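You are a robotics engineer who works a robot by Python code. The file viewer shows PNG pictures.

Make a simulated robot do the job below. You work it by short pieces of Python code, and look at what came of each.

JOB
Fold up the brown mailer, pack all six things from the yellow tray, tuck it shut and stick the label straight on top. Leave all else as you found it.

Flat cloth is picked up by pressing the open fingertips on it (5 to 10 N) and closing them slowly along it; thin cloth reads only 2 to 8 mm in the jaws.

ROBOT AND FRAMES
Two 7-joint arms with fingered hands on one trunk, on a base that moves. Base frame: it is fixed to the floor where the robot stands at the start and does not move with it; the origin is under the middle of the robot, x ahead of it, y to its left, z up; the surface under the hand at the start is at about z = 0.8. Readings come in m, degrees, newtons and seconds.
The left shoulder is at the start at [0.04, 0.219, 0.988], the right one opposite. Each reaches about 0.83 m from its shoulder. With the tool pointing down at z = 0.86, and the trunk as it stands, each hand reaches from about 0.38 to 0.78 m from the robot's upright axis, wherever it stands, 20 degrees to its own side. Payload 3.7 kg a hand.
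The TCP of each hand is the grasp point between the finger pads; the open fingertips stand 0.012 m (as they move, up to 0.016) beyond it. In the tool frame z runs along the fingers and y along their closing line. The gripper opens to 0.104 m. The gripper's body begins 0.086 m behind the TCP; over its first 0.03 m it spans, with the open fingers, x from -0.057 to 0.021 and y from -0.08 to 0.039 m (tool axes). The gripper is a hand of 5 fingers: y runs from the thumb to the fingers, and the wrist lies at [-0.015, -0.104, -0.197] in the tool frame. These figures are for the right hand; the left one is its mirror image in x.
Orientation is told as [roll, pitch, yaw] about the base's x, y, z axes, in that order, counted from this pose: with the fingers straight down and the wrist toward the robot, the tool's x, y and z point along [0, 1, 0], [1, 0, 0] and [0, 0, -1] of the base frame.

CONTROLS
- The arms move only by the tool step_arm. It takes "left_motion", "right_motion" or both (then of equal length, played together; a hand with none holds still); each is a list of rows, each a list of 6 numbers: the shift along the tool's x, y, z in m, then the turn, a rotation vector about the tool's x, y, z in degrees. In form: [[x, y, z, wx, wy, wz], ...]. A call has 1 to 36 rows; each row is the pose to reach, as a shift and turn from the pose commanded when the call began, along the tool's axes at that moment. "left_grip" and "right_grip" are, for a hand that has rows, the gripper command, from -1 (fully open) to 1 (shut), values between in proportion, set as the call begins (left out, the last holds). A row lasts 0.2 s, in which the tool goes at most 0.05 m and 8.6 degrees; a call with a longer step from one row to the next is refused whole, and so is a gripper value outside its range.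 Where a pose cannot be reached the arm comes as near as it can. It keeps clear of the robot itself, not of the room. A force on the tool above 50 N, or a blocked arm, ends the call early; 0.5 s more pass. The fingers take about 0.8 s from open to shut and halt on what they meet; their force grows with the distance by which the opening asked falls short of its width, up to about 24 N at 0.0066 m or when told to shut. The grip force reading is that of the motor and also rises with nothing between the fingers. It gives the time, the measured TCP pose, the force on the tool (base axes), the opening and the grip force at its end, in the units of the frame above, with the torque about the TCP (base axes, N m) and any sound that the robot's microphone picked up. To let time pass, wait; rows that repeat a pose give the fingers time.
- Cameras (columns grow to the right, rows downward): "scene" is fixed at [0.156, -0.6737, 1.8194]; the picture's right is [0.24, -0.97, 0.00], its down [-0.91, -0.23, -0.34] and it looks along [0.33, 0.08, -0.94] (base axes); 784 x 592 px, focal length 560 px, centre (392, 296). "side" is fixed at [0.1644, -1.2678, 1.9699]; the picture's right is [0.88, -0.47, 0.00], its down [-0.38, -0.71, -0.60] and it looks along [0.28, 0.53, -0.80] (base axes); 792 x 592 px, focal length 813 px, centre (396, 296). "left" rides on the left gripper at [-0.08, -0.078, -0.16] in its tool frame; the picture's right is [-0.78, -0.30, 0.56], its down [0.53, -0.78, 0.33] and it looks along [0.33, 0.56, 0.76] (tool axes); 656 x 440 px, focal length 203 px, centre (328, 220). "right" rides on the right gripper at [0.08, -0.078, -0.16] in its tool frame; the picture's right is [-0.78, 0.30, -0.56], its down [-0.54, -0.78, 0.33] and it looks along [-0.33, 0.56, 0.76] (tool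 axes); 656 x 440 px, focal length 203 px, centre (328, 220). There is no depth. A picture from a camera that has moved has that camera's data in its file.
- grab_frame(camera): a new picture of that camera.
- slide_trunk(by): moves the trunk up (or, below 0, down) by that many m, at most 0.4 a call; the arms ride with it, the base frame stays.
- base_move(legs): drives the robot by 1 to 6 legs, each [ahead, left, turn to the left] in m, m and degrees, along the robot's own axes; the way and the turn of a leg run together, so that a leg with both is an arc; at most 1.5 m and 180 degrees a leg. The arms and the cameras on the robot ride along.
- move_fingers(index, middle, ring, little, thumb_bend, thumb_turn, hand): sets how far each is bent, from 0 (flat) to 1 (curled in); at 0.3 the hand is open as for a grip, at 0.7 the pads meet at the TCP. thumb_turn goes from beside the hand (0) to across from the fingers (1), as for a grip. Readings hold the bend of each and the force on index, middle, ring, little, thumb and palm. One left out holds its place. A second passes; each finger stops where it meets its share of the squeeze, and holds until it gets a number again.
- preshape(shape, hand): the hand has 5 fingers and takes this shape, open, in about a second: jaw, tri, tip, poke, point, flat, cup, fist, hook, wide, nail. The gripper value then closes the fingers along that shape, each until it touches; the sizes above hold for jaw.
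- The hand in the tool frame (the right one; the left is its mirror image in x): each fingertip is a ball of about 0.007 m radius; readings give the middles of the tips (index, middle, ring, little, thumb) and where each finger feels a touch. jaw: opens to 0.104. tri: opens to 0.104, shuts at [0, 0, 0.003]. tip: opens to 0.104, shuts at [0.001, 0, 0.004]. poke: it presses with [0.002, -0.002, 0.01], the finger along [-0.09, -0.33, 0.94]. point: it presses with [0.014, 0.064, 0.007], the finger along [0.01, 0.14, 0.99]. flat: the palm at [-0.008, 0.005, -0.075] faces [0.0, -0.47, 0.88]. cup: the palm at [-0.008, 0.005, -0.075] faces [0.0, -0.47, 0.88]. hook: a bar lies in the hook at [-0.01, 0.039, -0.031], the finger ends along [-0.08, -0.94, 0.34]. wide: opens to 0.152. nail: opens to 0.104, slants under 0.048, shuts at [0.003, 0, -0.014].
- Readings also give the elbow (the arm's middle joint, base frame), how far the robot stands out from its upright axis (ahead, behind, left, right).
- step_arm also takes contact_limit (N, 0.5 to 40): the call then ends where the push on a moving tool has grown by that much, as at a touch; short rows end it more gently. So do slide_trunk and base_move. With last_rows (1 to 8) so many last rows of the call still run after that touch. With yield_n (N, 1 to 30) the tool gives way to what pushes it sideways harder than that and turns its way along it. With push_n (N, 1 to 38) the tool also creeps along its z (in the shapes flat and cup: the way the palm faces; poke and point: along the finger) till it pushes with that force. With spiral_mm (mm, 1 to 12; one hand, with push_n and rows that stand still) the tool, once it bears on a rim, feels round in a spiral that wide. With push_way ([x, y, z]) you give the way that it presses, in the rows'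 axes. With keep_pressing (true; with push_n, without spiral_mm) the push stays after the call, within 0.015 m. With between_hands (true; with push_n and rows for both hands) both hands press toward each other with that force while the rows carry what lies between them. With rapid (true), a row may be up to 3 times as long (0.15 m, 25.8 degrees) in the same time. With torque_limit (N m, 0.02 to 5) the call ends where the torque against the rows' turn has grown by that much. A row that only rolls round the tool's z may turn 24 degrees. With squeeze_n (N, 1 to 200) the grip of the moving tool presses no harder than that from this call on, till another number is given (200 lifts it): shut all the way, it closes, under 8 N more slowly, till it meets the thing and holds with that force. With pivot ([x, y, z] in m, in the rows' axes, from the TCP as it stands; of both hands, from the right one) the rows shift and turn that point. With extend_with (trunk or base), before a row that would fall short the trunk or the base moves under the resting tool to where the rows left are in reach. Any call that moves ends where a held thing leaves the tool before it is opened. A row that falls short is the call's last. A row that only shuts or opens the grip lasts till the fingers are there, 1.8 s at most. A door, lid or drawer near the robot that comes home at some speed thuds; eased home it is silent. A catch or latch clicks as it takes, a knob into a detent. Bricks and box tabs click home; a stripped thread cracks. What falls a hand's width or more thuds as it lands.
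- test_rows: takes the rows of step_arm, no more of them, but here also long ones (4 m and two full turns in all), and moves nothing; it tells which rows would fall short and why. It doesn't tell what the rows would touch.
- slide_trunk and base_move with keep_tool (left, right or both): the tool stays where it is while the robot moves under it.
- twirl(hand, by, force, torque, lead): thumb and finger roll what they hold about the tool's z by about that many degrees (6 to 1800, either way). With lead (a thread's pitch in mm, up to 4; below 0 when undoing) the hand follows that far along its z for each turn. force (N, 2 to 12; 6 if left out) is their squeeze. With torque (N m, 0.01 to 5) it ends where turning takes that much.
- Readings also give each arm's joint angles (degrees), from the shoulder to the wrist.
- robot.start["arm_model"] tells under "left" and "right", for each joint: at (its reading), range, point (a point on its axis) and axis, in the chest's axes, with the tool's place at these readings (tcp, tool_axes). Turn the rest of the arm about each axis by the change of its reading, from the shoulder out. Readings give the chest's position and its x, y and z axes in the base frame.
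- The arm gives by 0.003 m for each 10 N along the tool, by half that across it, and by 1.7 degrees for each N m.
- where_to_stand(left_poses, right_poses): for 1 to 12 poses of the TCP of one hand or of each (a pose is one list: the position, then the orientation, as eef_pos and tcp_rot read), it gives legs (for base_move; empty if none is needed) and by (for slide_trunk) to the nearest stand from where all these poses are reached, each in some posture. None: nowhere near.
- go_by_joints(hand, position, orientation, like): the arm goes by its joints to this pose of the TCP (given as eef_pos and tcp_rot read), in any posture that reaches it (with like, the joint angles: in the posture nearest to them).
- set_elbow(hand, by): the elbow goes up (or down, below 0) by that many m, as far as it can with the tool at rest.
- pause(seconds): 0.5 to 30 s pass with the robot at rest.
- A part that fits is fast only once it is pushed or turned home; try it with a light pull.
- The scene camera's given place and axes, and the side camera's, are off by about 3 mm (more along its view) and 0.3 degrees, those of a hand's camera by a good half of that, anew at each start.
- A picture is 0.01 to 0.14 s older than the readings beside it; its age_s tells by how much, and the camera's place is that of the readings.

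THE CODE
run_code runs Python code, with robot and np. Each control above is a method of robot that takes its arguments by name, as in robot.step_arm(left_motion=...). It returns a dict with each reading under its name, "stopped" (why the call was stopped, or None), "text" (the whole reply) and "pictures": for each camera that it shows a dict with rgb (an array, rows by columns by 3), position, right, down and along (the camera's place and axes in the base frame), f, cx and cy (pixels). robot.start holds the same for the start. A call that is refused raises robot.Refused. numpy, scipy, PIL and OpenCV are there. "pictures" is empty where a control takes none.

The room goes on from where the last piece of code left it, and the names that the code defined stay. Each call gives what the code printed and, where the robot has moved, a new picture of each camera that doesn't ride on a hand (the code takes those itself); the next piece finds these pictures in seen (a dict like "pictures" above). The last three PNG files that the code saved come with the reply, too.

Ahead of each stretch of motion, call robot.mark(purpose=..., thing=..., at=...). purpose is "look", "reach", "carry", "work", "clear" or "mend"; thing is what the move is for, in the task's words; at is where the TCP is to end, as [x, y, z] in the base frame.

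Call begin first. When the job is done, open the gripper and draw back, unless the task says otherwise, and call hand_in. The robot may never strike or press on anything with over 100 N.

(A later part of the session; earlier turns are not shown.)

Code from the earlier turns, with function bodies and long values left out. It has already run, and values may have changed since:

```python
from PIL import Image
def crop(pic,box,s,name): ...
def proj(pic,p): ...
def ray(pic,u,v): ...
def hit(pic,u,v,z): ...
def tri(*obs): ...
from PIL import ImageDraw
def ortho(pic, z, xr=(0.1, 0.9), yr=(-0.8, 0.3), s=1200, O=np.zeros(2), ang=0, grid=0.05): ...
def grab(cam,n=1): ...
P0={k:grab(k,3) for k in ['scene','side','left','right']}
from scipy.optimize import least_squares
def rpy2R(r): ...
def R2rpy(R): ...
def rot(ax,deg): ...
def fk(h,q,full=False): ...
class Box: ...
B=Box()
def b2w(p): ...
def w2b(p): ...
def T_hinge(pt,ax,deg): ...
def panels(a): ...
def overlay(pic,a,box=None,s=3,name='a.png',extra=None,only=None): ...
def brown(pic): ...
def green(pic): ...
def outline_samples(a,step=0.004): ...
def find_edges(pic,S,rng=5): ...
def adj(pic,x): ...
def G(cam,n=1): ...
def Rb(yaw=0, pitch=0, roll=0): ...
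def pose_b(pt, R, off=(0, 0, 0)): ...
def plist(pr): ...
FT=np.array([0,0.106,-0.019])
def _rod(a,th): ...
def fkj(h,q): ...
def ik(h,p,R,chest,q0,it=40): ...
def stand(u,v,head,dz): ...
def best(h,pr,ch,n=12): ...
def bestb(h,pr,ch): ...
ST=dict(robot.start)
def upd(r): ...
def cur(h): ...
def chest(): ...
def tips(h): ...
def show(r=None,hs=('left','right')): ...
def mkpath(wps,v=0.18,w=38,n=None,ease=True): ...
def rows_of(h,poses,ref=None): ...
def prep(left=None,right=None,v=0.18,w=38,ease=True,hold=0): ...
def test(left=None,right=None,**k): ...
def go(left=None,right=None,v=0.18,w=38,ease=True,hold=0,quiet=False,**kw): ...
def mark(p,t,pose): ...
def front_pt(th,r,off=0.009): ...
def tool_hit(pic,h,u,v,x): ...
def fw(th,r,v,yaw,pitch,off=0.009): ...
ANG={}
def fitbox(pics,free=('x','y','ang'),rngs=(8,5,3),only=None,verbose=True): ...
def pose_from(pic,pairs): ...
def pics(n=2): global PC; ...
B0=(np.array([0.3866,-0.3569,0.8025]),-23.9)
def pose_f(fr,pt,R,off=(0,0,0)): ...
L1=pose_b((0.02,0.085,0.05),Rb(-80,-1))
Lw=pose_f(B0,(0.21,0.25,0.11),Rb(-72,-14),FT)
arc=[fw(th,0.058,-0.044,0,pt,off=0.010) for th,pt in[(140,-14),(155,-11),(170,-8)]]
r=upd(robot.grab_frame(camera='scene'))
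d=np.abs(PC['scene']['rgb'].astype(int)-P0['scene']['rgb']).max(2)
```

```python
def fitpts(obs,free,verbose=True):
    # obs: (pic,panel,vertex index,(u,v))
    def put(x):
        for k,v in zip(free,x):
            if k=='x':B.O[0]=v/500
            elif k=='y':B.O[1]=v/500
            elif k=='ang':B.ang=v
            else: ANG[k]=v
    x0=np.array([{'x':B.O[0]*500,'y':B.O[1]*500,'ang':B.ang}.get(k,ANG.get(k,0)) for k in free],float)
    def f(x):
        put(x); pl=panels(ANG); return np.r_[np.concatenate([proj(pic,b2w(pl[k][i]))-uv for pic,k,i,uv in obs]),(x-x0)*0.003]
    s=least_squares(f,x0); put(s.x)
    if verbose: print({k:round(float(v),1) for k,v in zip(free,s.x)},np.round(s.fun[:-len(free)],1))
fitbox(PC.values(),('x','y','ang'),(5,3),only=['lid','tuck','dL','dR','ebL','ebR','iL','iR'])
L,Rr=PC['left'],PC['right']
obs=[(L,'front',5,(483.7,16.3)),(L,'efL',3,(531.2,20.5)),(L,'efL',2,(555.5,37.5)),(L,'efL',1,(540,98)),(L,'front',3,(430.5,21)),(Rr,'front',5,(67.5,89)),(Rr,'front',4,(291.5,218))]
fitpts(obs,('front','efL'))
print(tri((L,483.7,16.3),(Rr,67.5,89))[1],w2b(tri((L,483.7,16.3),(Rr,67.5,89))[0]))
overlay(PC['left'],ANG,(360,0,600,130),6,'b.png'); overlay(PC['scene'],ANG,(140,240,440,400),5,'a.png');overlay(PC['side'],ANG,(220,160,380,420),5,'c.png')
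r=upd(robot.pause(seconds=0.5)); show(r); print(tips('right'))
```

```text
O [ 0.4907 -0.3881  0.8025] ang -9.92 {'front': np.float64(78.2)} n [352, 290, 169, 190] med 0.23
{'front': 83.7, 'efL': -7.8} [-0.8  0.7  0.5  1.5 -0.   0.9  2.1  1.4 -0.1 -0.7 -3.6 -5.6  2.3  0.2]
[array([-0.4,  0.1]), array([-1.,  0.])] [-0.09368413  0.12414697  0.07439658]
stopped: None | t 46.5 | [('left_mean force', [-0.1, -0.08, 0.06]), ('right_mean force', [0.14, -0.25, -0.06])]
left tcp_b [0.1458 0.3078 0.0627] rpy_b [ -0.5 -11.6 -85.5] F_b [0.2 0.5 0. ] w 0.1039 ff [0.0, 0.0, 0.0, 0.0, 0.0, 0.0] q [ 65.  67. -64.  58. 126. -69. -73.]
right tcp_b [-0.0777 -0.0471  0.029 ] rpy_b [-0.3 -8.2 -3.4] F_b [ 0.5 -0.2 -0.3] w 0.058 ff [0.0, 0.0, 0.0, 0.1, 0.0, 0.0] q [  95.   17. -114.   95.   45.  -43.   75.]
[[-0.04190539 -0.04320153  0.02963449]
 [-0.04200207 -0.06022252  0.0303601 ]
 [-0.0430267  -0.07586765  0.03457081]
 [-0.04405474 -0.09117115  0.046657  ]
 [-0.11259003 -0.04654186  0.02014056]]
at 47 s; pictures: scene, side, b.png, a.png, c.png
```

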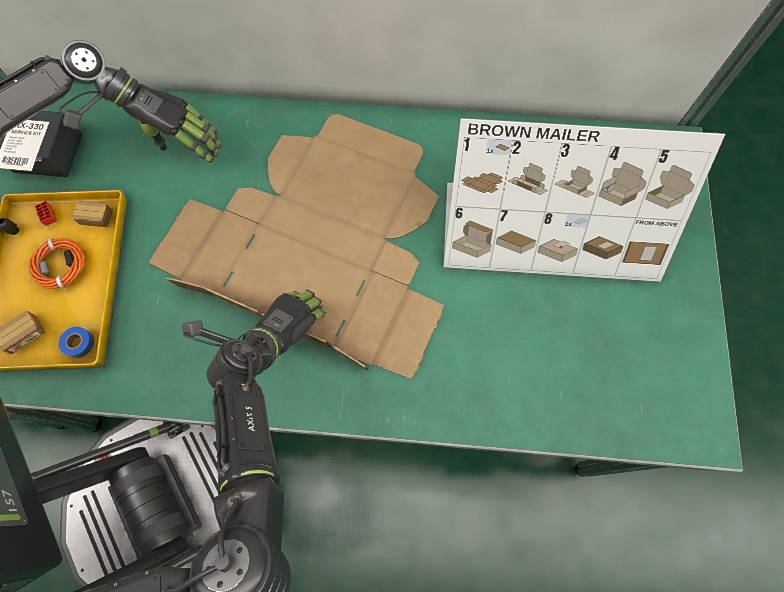

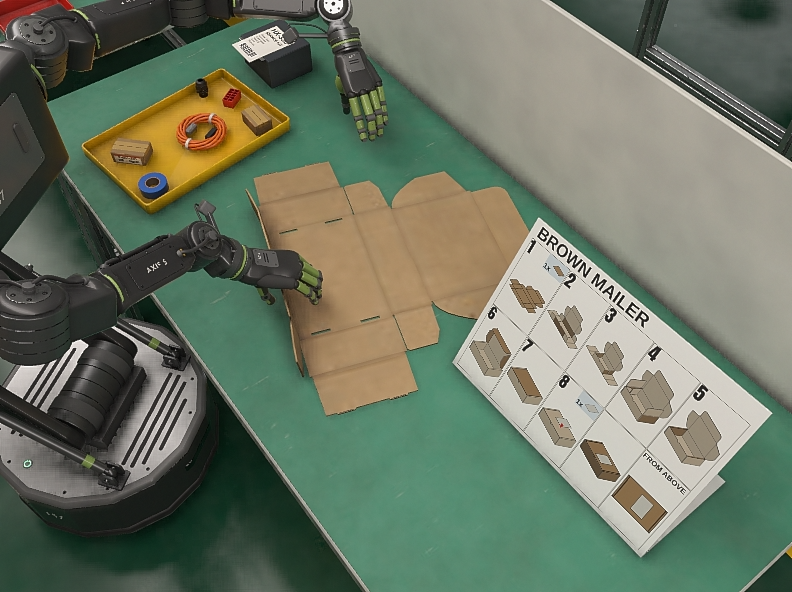

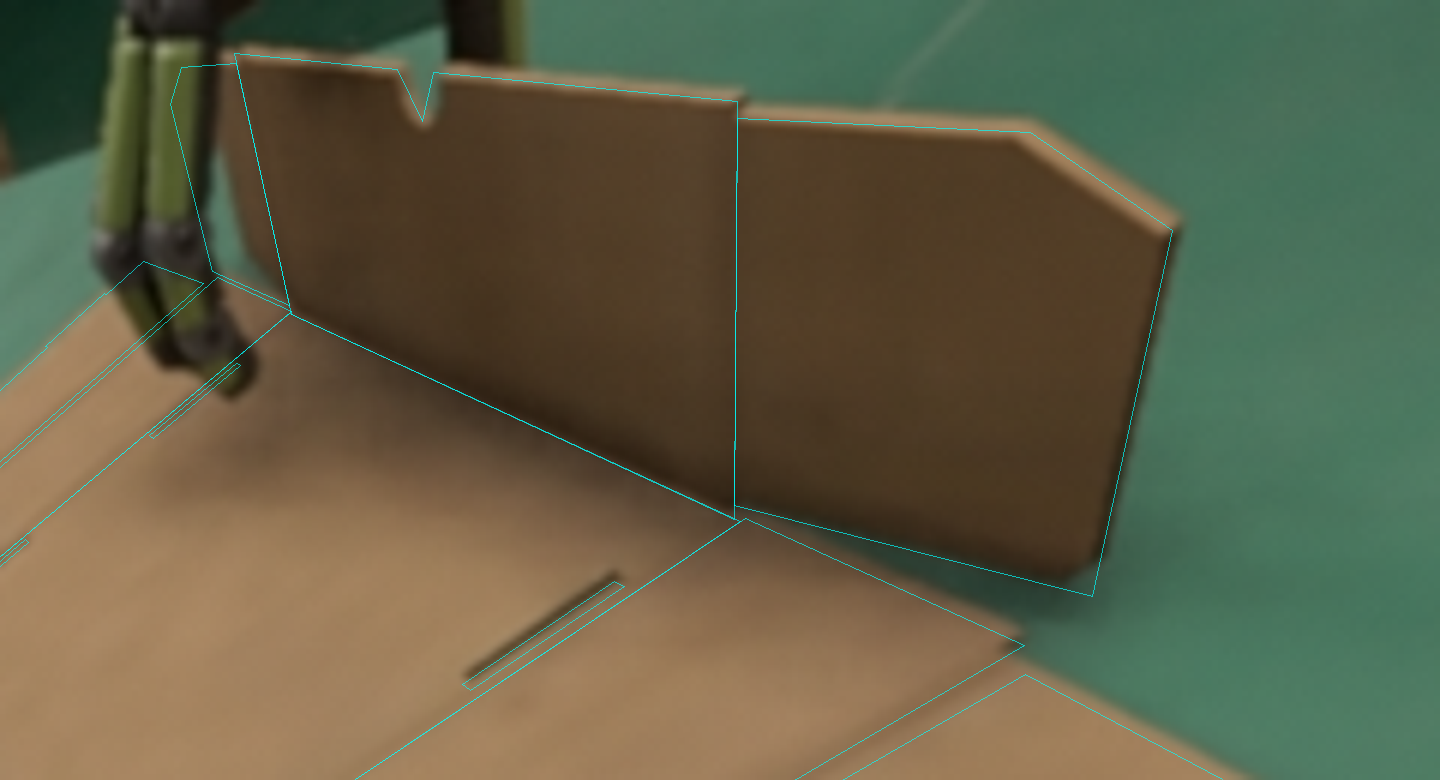

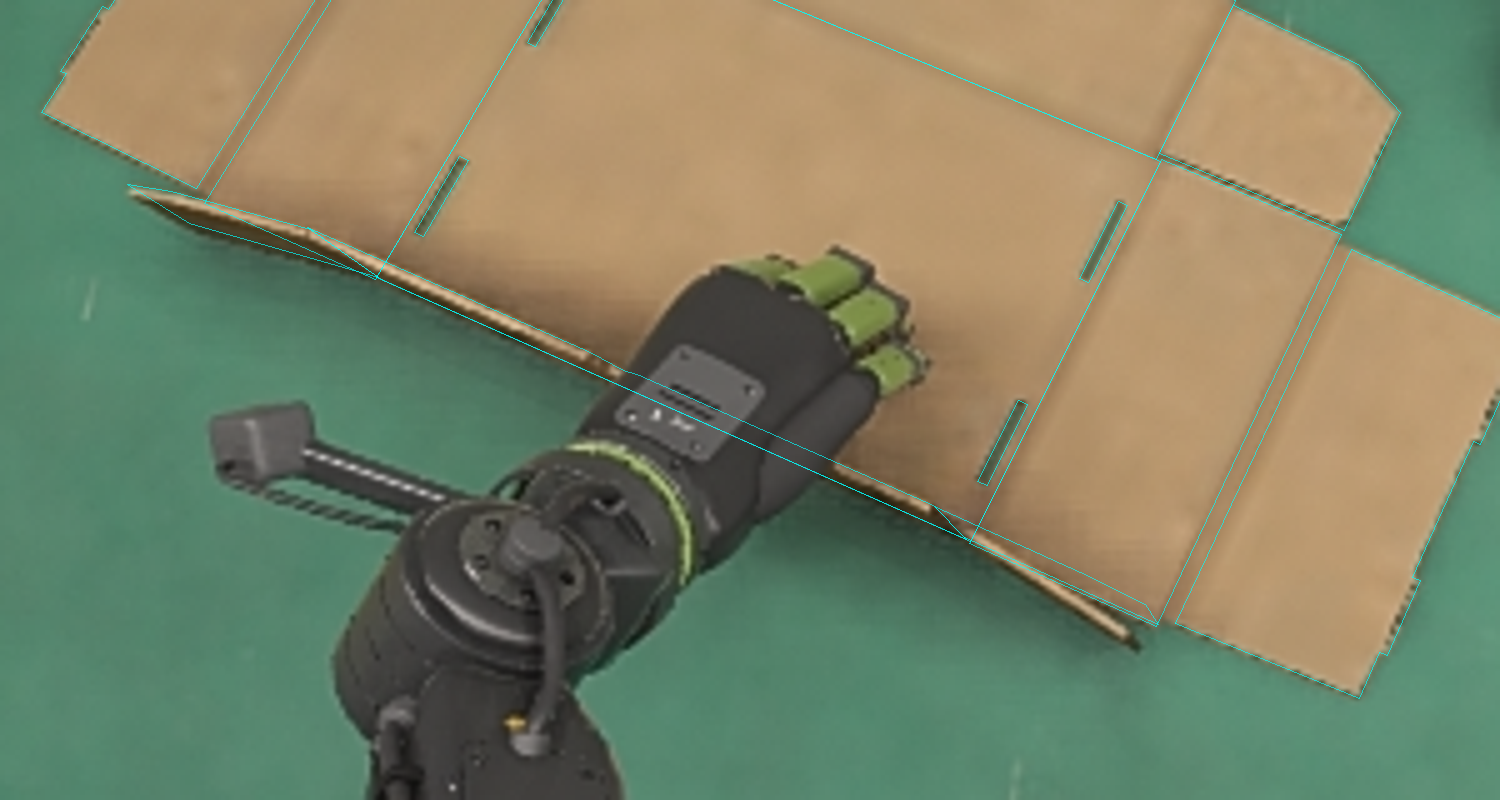

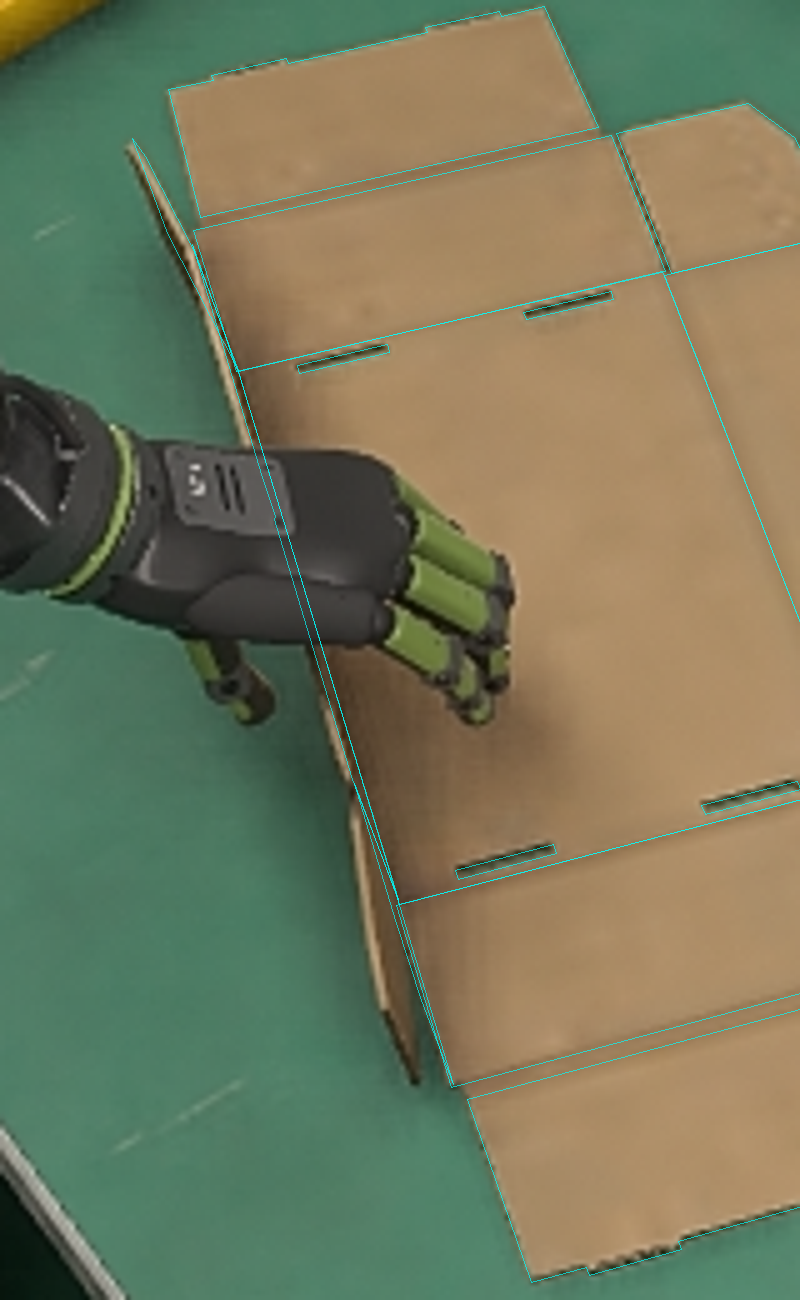

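```python
ANG.update(front=83.5,efR=-8)
g=pose_b((-0.0895,0.08,0.045),Rb(0,-6))
test(right=[pose_b((-0.087,0.0,0.042),Rb(-1,-7)),g])
mark('reach','brown mailer front wall',g)
r=go(right=[pose_b((-0.087,0.0,0.042),Rb(-1,-7)),g],v=0.12,right_grip=0.3)
r=go(right=[g],right_grip=1,squeeze_n=20); print(ST['right_touch'],ST['right_fingertips'],ST['right_gripper_force'])
r=upd(robot.preshape(shape='flat',hand='left')); show(r,('left',)); print(ST['left_fingertips'],ST['left_bend'])
pics(); overlay(PC['left'],ANG,None,2,'b.png',extra=b2w(tips('left'))); overlay(PC['right'],ANG,None,2,'a.png')
```

```text
5 rows: every row is in reach
right fingertips at the last pose, as now bent (base frame): [[0.45, -0.293, 0.847], [0.448, -0.31, 0.847], [0.446, -0.326, 0.851], [0.443, -0.342, 0.863], [0.38, -0.287, 0.839]]
stopped: None | t 48.9 | []
   ["right joints allow a turn about the tool's z of: [90.0, -30.0]"]
right tcp_b [-0.0911  0.0793  0.0434] rpy_b [ 0.2 -6.1 -0.3] F_b [-0.3 -1.1 -0.4] w 0.0367 ff [0.0, 0.0, 0.0, 0.0, 0.0, 0.1] q [  97.    3. -110.   98.   48.  -54.   83.]
stopped: None | t 49.8 | []
   ["right joints allow a turn about the tool's z of: [90.0, -30.0]"]
right tcp_b [-0.0889  0.0811  0.0466] rpy_b [ 0.2 -6.1  0.2] F_b [ 0.6 -0.2 -0.4] w 0.0216 ff [0.0, 0.0, 0.0, 0.0, 0.1, 0.0] q [  97.    3. -110.   98.   48.  -54.   82.]
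[None, None, None, None, [-0.003, -0.0421, 0.0085]] [[0.0065, 0.017, 0.0043], [-0.011, 0.0167, 0.0039], [-0.0272, 0.0149, 0.0004], [-0.0436, 0.0176, -0.0122], [0.0002, -0.0167, 0.0034]] 0.0
stopped: None | t 51.0 | []
left tcp_b [0.1457 0.3077 0.0626] rpy_b [ -0.6 -11.6 -85.5] F_b [ 0.   0.5 -0.2] w 0.0001 ff [0.1, 0.0, 0.0, 0.0, 0.0, 0.1] q [ 65.  67. -64.  58. 126. -69. -73.]
[[-0.0111, 0.0911, -0.0182], [0.0107, 0.1038, -0.0168], [0.0319, 0.0947, -0.0216], [0.0528, 0.0718, -0.0308], [-0.0474, 0.0531, -0.044]] [0.04, 0.02, 0.02, 0.05, 0.33, 0.07]
at 51 s; pictures: scene, side, b.png, a.png
```

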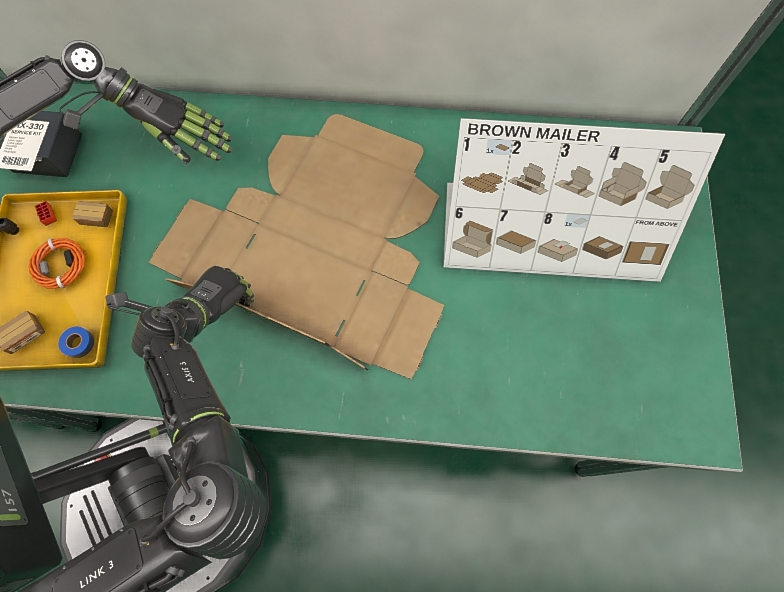

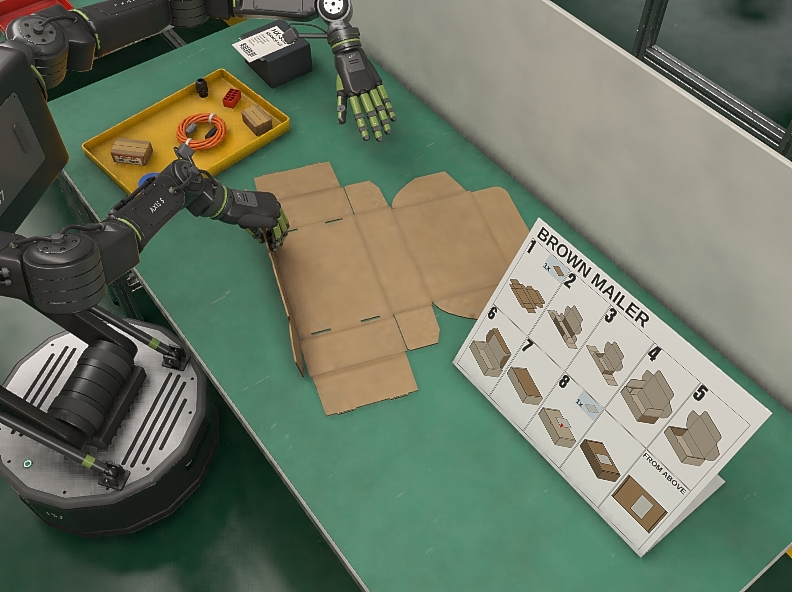

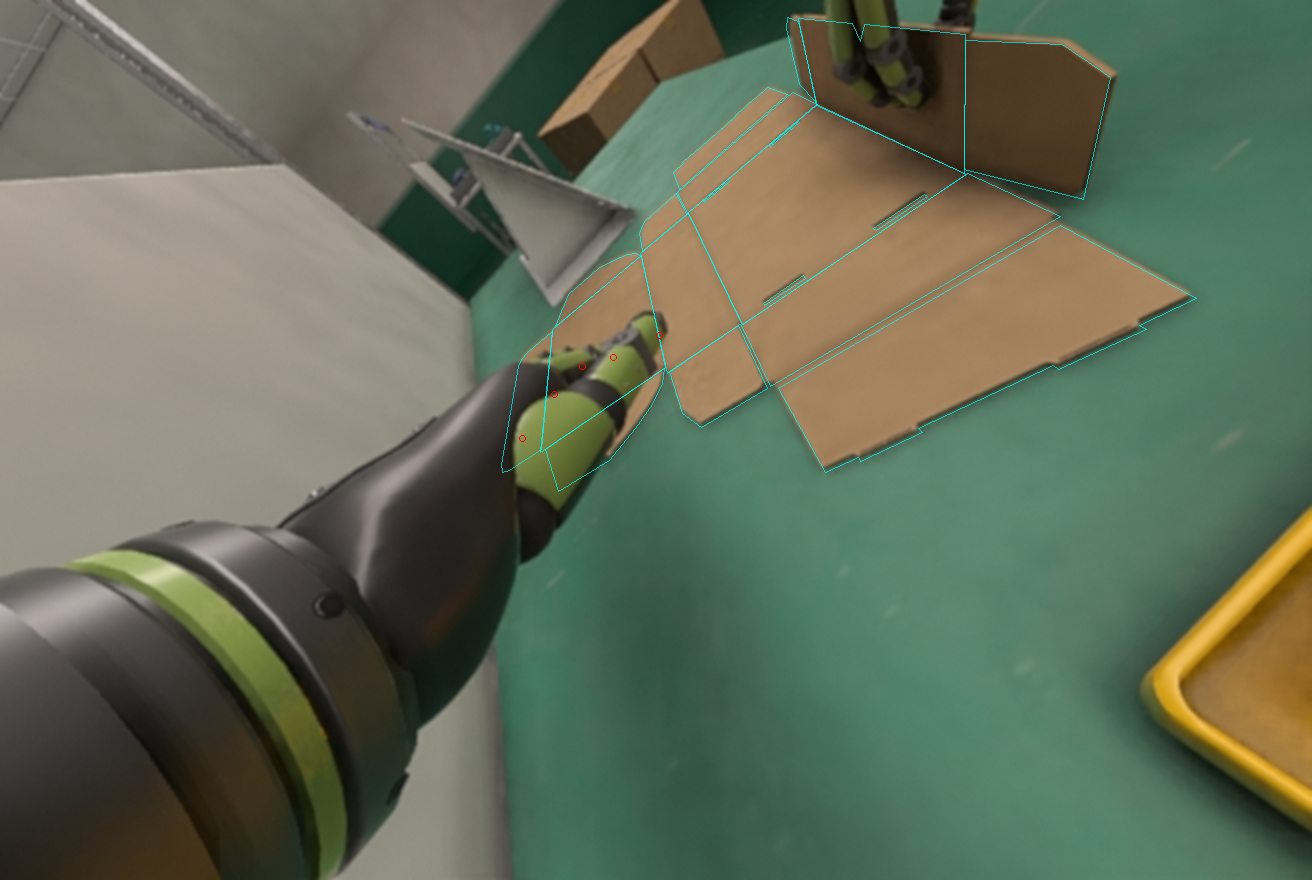

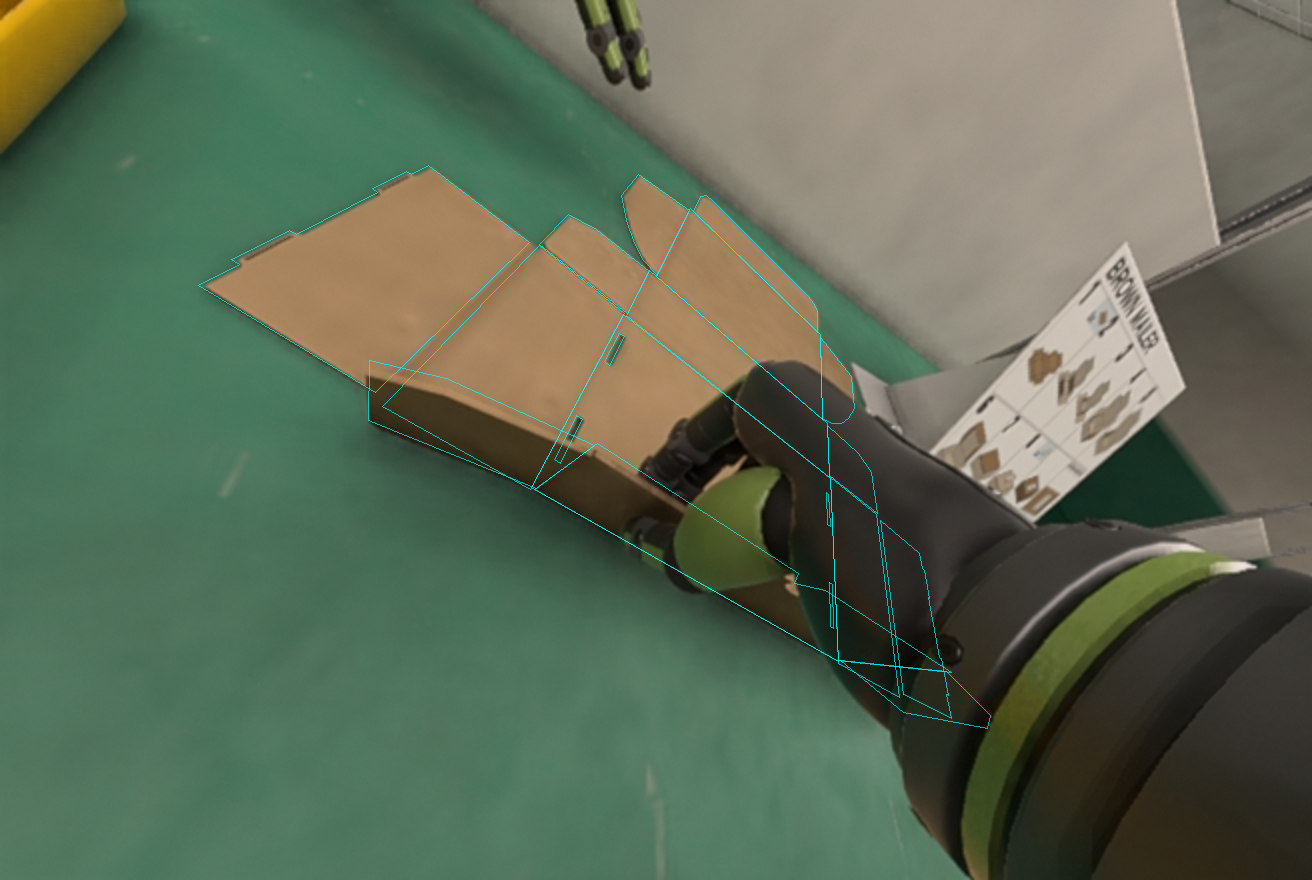

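```python
r=upd(robot.move_fingers(hand='left',thumb_bend=0.0,thumb_turn=0.0)); show(r); print(ST['left_fingertips'],ST['left_bend'],ST['right_touch'],ST['right_gripper_force'],ST['right_fingertips'])
pics()
def hand_view(pic,h,box,s,name):
    overlay(pic,None,box,s,name,extra=b2w(tips(h)))
hand_view(PC['scene'],'left',(60,40,260,200),6,'a.png'); hand_view(PC['side'],'left',(280,0,440,160),6,'b.png'); hand_view(PC['left'],'left',(150,60,450,360),3,'c.png')
```

```text
stopped: None | t 52.4 | [('left_mean force', [-0.07, -0.03, 0.08]), ('right_mean force', [0.09, 0.38, 0.03])]
left tcp_b [0.1459 0.3078 0.0625] rpy_b [ -0.5 -11.6 -85.5] F_b [-0.3 -0.5 -0.4] w 0.1254 ff [0.0, 0.0, 0.0, 0.0, 0.0, 0.0] q [ 65.  67. -64.  58. 126. -69. -73.]
right tcp_b [-0.0891  0.0814  0.0463] rpy_b [ 0.2 -6.   0.3] F_b [-0.5  1.1 -0.1] w 0.0001 ff [9.6, 4.1, 2.5, 1.7, 17.8, 0.0] q [  97.    3. -110.   98.   48.  -53.   82.]
[[-0.0109, 0.0965, -0.0225], [0.011, 0.1069, -0.0201], [0.0339, 0.0976, -0.0243], [0.0542, 0.0758, -0.037], [-0.1021, -0.0023, -0.0684]] [0.0, 0.0, 0.0, 0.0, 0.33, 0.07] [[0.0059, -0.0001, 0.0035], [-0.0108, 0.0002, 0.0029], [-0.0283, -0.0011, 0.0005], [-0.0431, -0.0014, -0.0122], [0.0008, -0.0027, 0.0021]] 20.0 [[0.0064, 0.0039, 0.0034], [-0.0117, 0.0048, 0.0025], [-0.0271, 0.0039, -0.0008], [-0.0433, 0.0033, -0.0123], [-0.0006, -0.008, 0.0036]]
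at 52 s; pictures: scene, side, a.png, b.png, c.png
```

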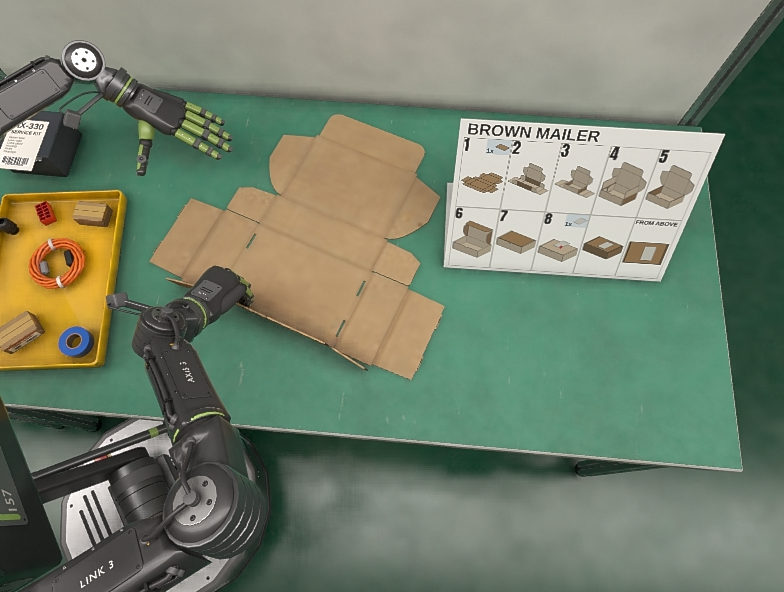

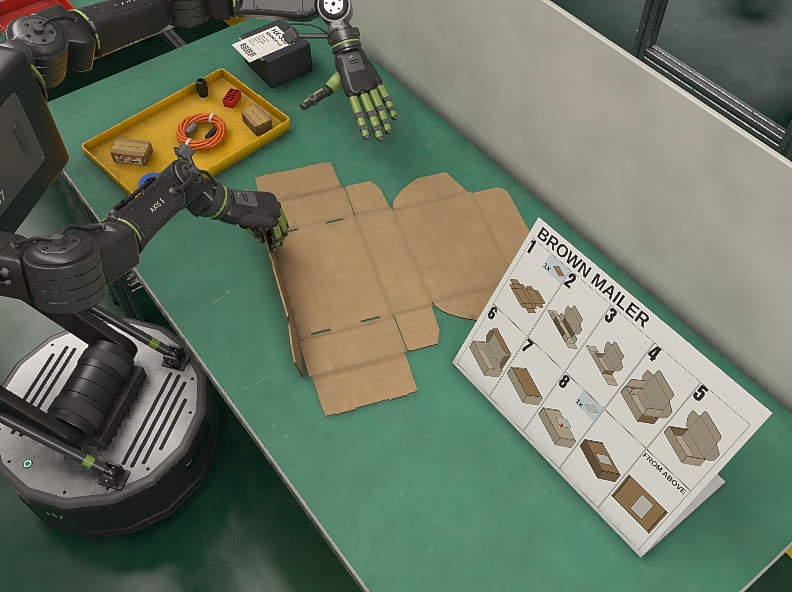

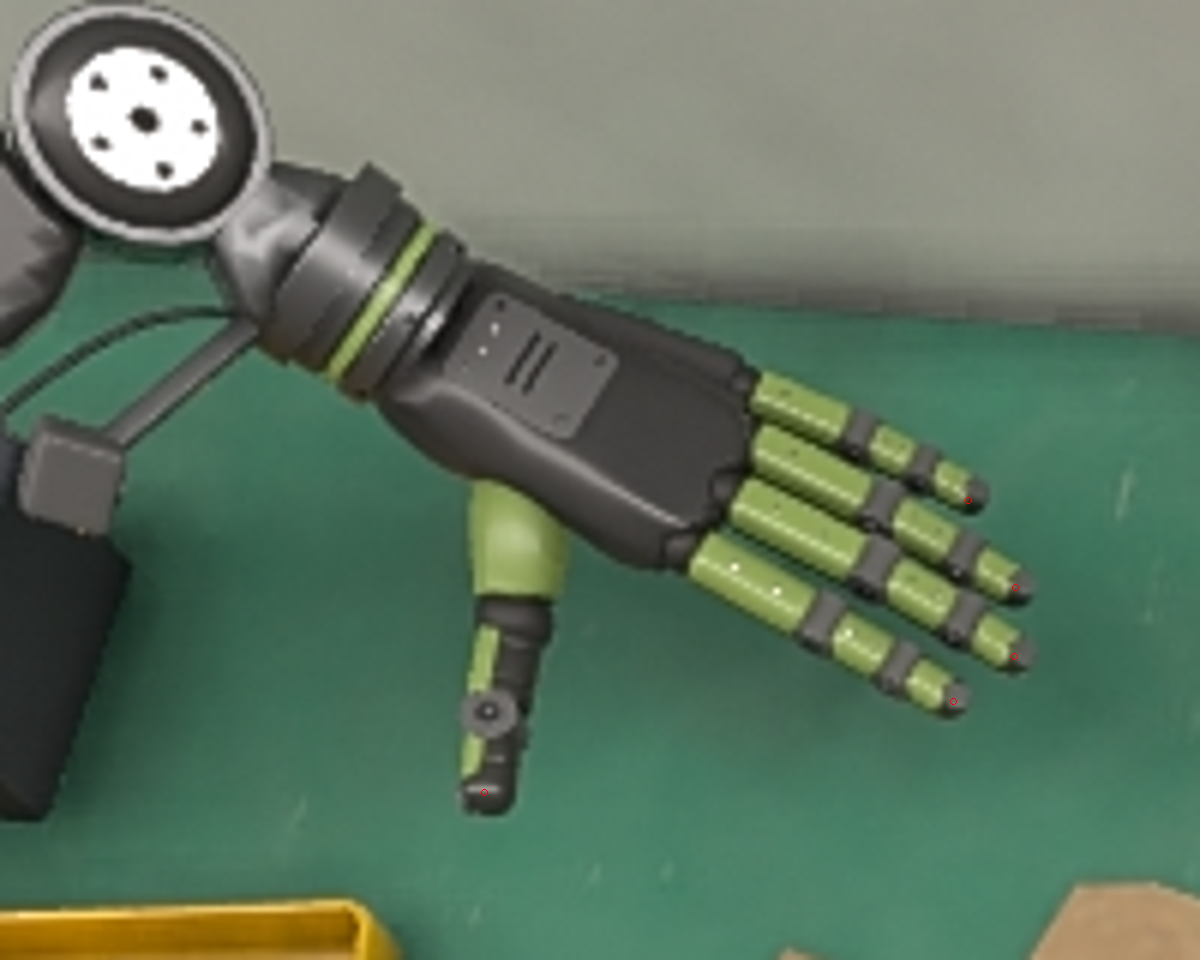

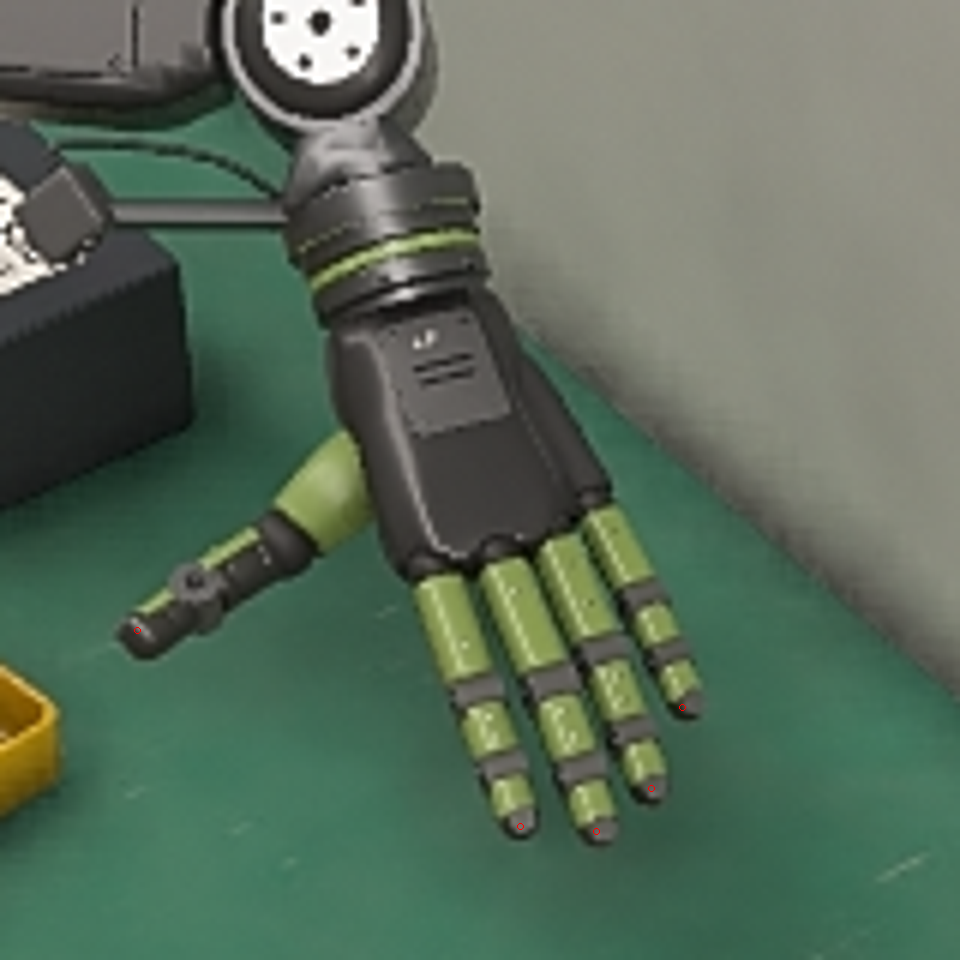

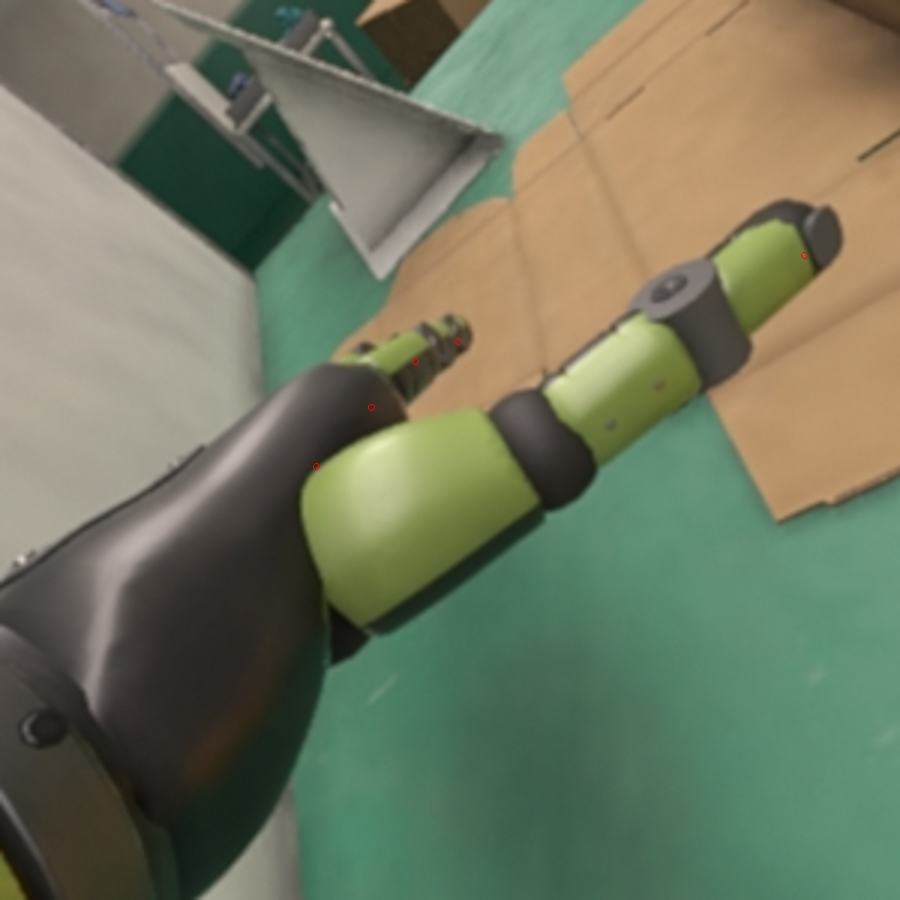

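```python
crop(PC['scene'],(0,90,150,380),5,'a.png'); crop(PC['side'],(70,10,330,220),5,'b.png')
sc,sd=PC['scene'],PC['side']
for n,a,b in[('tray FR',(120.5,192),(289,119)),('tray NR',(97,363),(148,205)),('card TL',(461,119),(539,218)),('card TR',(724,134),(772,413)),('card BL',(444,266),(453,363)),('card BR',(661,281),(641,556))]:
    print(n,tri((sc,*a),(sd,*b)))
print(hit(sd,222,69,0.835),hit(sd,82,146,0.835))
```

```text
tray FR (array([0.58511179, 0.00466581, 0.83005308]), [array([ 0. , -0.3]), array([-0.2,  0.2])])
tray NR (array([ 0.24832489, -0.09991309,  0.83344237]), [array([ 0.2, -0.4]), array([-0.4,  0.2])])
card TL (array([ 0.74379391, -0.63535314,  1.0649708 ]), [array([-0. , -0.2]), array([-0.1,  0.1])])
card TR (array([ 0.81845031, -1.04819195,  1.06549191]), [array([-0. , -0.1]), array([-0.1,  0.1])])
card BL (array([ 0.59724249, -0.66237343,  0.80496602]), [array([-0.1,  0.5]), array([ 0.4, -0.4])])
card BR (array([ 0.66848877, -1.07491858,  0.81145371]), [array([-0. , -0.2]), array([-0.2,  0.2])])
[0.51830205 0.22005501 0.835     ] [0.18034979 0.11863335 0.835     ]
at 52 s; pictures: a.png, b.png
```

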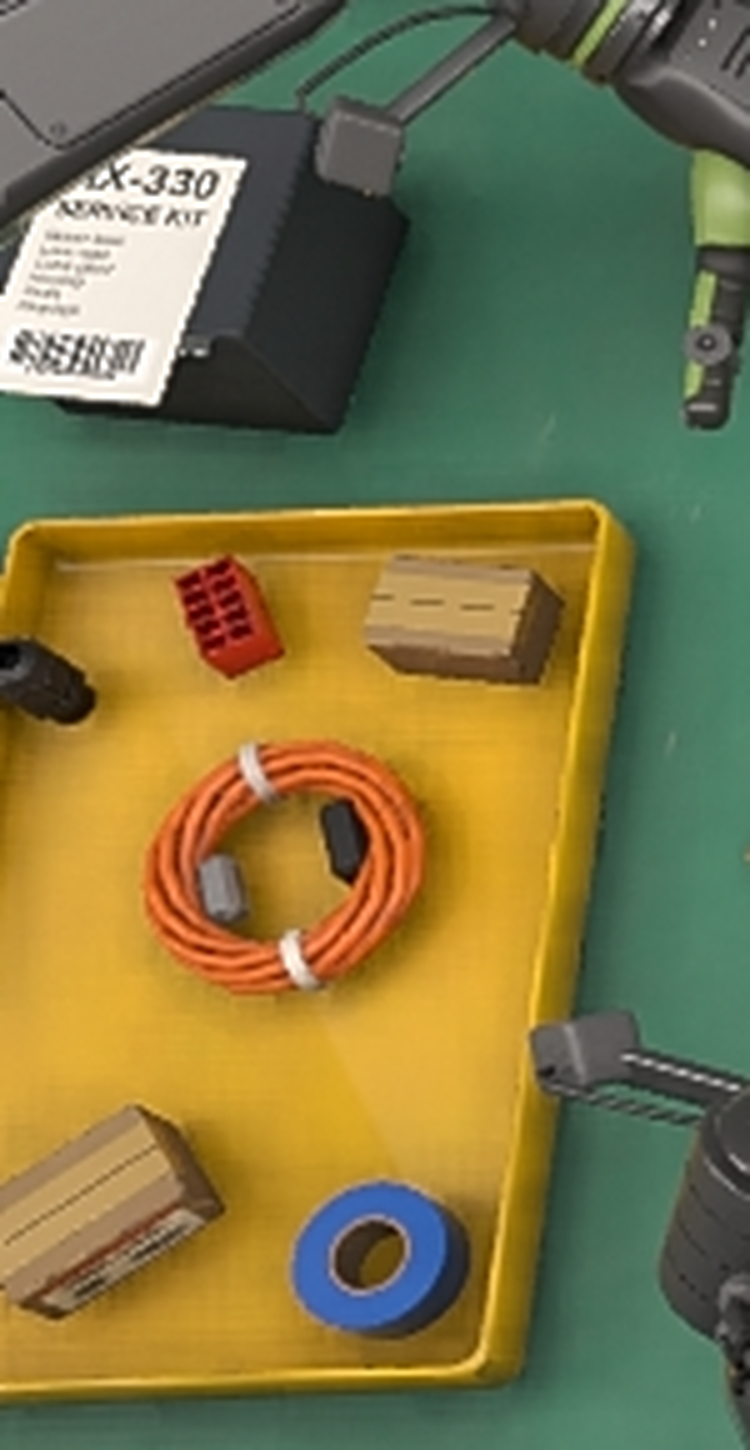

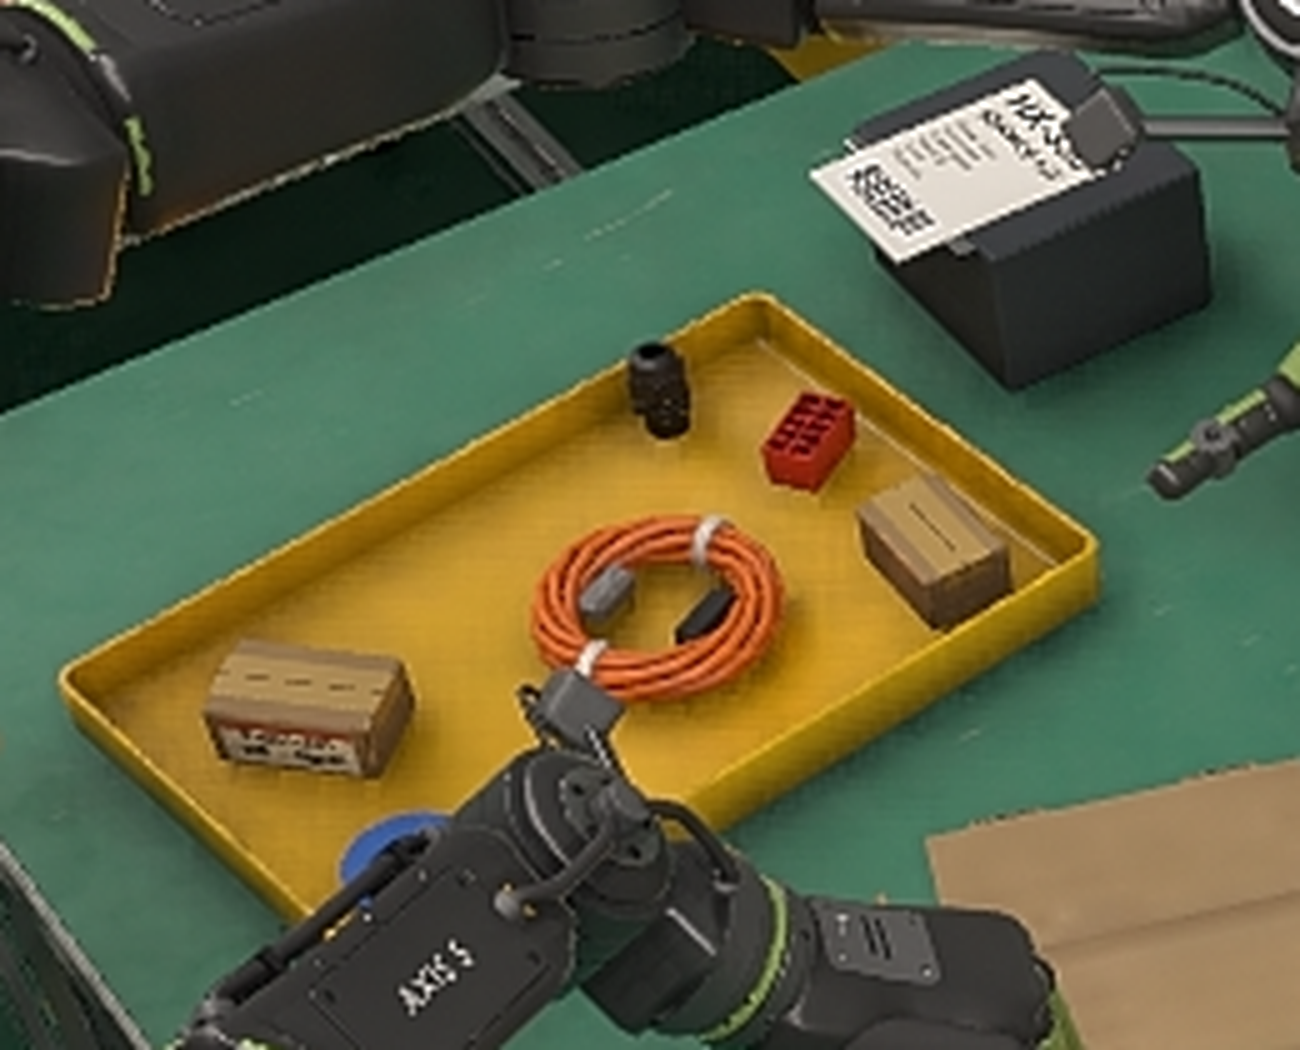

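```python
PT=dict(PC)
for n,a,b in[('d bNR',(67.6,176),(272.6,87.6)),('d bFR',(81.6,135),(312.2,69.6)),('d tNR',(48.6,157.6),(268,62.4)),('d tFR',(63,113),(309.6,43.6)),('lab NR',(32.4,170.6),(250,62.4))]:
    print(n,tri((sc,*a),(sd,*b)))
ZT=0.7998
def two_link(a,b,l1,l2,side):
    d=np.linalg.norm(b-a); e=(b-a)/d; d=min(d,l1+l2-1e-5); x=(l1**2-l2**2+d*d)/(2*d); hh=np.sqrt(max(l1**2-x*x,0))
    n=side-e*(side@e); n/=np.linalg.norm(n)+1e-9; return a+e*x+n*hh
AF=np.array([0,.88,.475]);NF=np.array([0,-.475,.88])
def hand_spheres(h,ft):
    m=np.array([1 if h=='right' else -1,1,1.]); ft=np.array(ft)*m; S=[]
    S+=[('wrist',(-.015,-.104,-.197),.052),('flange',(-.015,-.071,-.153),.038),('flange',(-.015,-.052,-.128),.034),('cam',(.086,-.088,-.174),.024),('cam',(.05,-.085,-.17),.01)]
    for x in(-.044,-.026,-.008,.010):
        for a in(-.08,-.06,-.04,-.02): S.append(('palm',np.array([x*(1 if a>-.07 else .75),0,0])+a*AF-.085*NF,.016))
    mcp=[(.010,.027,-.068),(-.009,.029,-.067),(-.027,.025,-.069),(-.044,.017,-.073)]; Ls=[(.042,.042),(.046,.046),(.043,.043),(.035,.035)]
    for i,nm in enumerate(['index','middle','ring','little']):
        a=np.array(mcp[i]); e=ft[i]-a; k=two_link(a,ft[i],*Ls[i],np.array([0,e[2],-e[1]]))
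        for t in(0,.33,.66): S+=[(nm,a+(k-a)*t,.0095),(nm,k+(ft[i]-k)*t,.0085)]
        S.append((nm+'tip',ft[i],.0075))
    a=np.array([.010,-.016,-.087]); k=two_link(a,ft[4],.062,.042,np.array([.3,-1,-.3]))
    for t,rr in((.2,.016),(.45,.016),(.75,.011)): S.append(('thumb',a+(k-a)*t,rr))
    for t in(0,.33,.66): S.append(('thumb',k+(ft[4]-k)*t,.009))
    S.append(('thumbtip',ft[4],.008))
    return [s[0] for s in S],np.array([s[1] for s in S],float)*m,np.array([s[2] for s in S])
def dpoly(X,pl):
    n=np.cross(pl[1]-pl[0],pl[2]-pl[0]); n/=np.linalg.norm(n); e1=(pl[1]-pl[0])/np.linalg.norm(pl[1]-pl[0]); e2=np.cross(n,e1)
    x=np.stack([(X-pl[0])@e1,(X-pl[0])@e2],1); hgt=(X-pl[0])@n; q=np.stack([(pl-pl[0])@e1,(pl-pl[0])@e2],1)
    ins=np.zeros(len(X),bool); dm=np.full(len(X),9.)
    for i in range(len(q)):
        a,b=q[i],q[(i+1)%len(q)]; t=np.clip((x-a)@(b-a)/((b-a)@(b-a)),0,1); dm=np.minimum(dm,np.linalg.norm(x-a-t[:,None]*(b-a),axis=1))
        ins^=((a[1]>x[:,1])!=(b[1]>x[:,1]))&(x[:,0]<(b[0]-a[0])*(x[:,1]-a[1])/(b[1]-a[1]+1e-12)+a[0])
    return np.sqrt(hgt**2+np.where(ins,0,dm)**2)
def dprism(X,pl2,ztop):
    pl=np.array([(x,y,ztop) for x,y in pl2]); Y=X.copy(); Y[:,2]=np.maximum(Y[:,2],ztop); return dpoly(Y,pl)
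ENV={'tray':([(.592,.003),(.243,-.105),(.175,.122),(.522,.226)],.835),'disp':([(.585,.135),(.715,.15),(.70,.27),(.55,.25)],.875),
     'table':([(.10,.30),(.36,-1.3),(1.2,-1.2),(.9,.42)],ZT)}
CARD=np.array([(.597,-.662,.805),(.668,-1.075,.805),(.818,-1.048,1.065),(.744,-.635,1.065)])
def clear(h,pose,ang=None,ft=None,thr=0.012,other=None,skip=()):
    nm,C,rr=hand_spheres(h,ft if ft is not None else ST[h+'_fingertips']); X=pose[0]+C@pose[1].T; out=[]
    D={k:dprism(X,*v)-rr for k,v in ENV.items()}; D['card']=dpoly(X,CARD)-rr
    if ang is not None:
        for k,pl in panels(ang).items():
            if not k.startswith('slot'): D[k]=dpoly(X,b2w(pl))-rr-0.0013
    if other is not None:
        oh='left' if h=='right' else 'right'; n2,C2,r2=hand_spheres(oh,other[1] if other[1] is not None else ST[oh+'_fingertips']); Y=other[0][0]+C2@other[0][1].T
        D['other']=(np.linalg.norm(X[:,None]-Y[None],axis=2)-r2).min(1)-rr
    for k,d in D.items():
        if k in skip: continue
        if d.min()<thr*(2.5 if k=='other' else 1):
            seen={}
            for i in np.argsort(d):
                if d[i]<thr*(2.5 if k=='other' else 1) and nm[i] not in seen and len(seen)<3: seen[nm[i]]=round(d[i]*1000)
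            out.append('%s:%s'%(k,seen))
    return ' '.join(out)
def drawhand(pic,h,box,s,name):
    im=overlay(pic,None,box,s,name); d=ImageDraw.Draw(im,'RGBA'); nm,C,rr=hand_spheres(h,ST[h+'_fingertips']); p,R=cur(h)
    for c,q in zip(p+C@R.T,rr):
        x,y=(proj(pic,c)-box[:2])*s; k=q*pic['f']/((c-pic['position'])@pic['along'])*s; d.ellipse([x-k,y-k,x+k,y+k],outline=(255,0,0,150))
    im.save(name)
drawhand(PC['scene'],'left',(40,20,260,200),5,'a.png'); drawhand(PC['side'],'right',(120,120,330,280),5,'b.png'); drawhand(PC['side'],'left',(260,0,440,160),5,'c.png')
```

```text
d bNR (array([0.60283428, 0.142841  , 0.80714529]), [array([ 0. , -0.1]), array([-0.1,  0.1])])
d bFR (array([0.70563021, 0.15992854, 0.80612641]), [array([-0. , -0.7]), array([-0.4,  0.5])])
d tNR (array([0.60081285, 0.141215  , 0.87665967]), [array([0.1, 0.1]), array([ 0.1, -0.1])])
d tFR (array([0.70794525, 0.16413748, 0.8730565 ]), [array([ 0. , -0.2]), array([-0.1,  0.1])])
lab NR (array([0.56620513, 0.15866013, 0.87675054]), [array([ 0. , -0.1]), array([-0. ,  0.1])])
at 52 s; pictures: a.png, b.png, c.png
```

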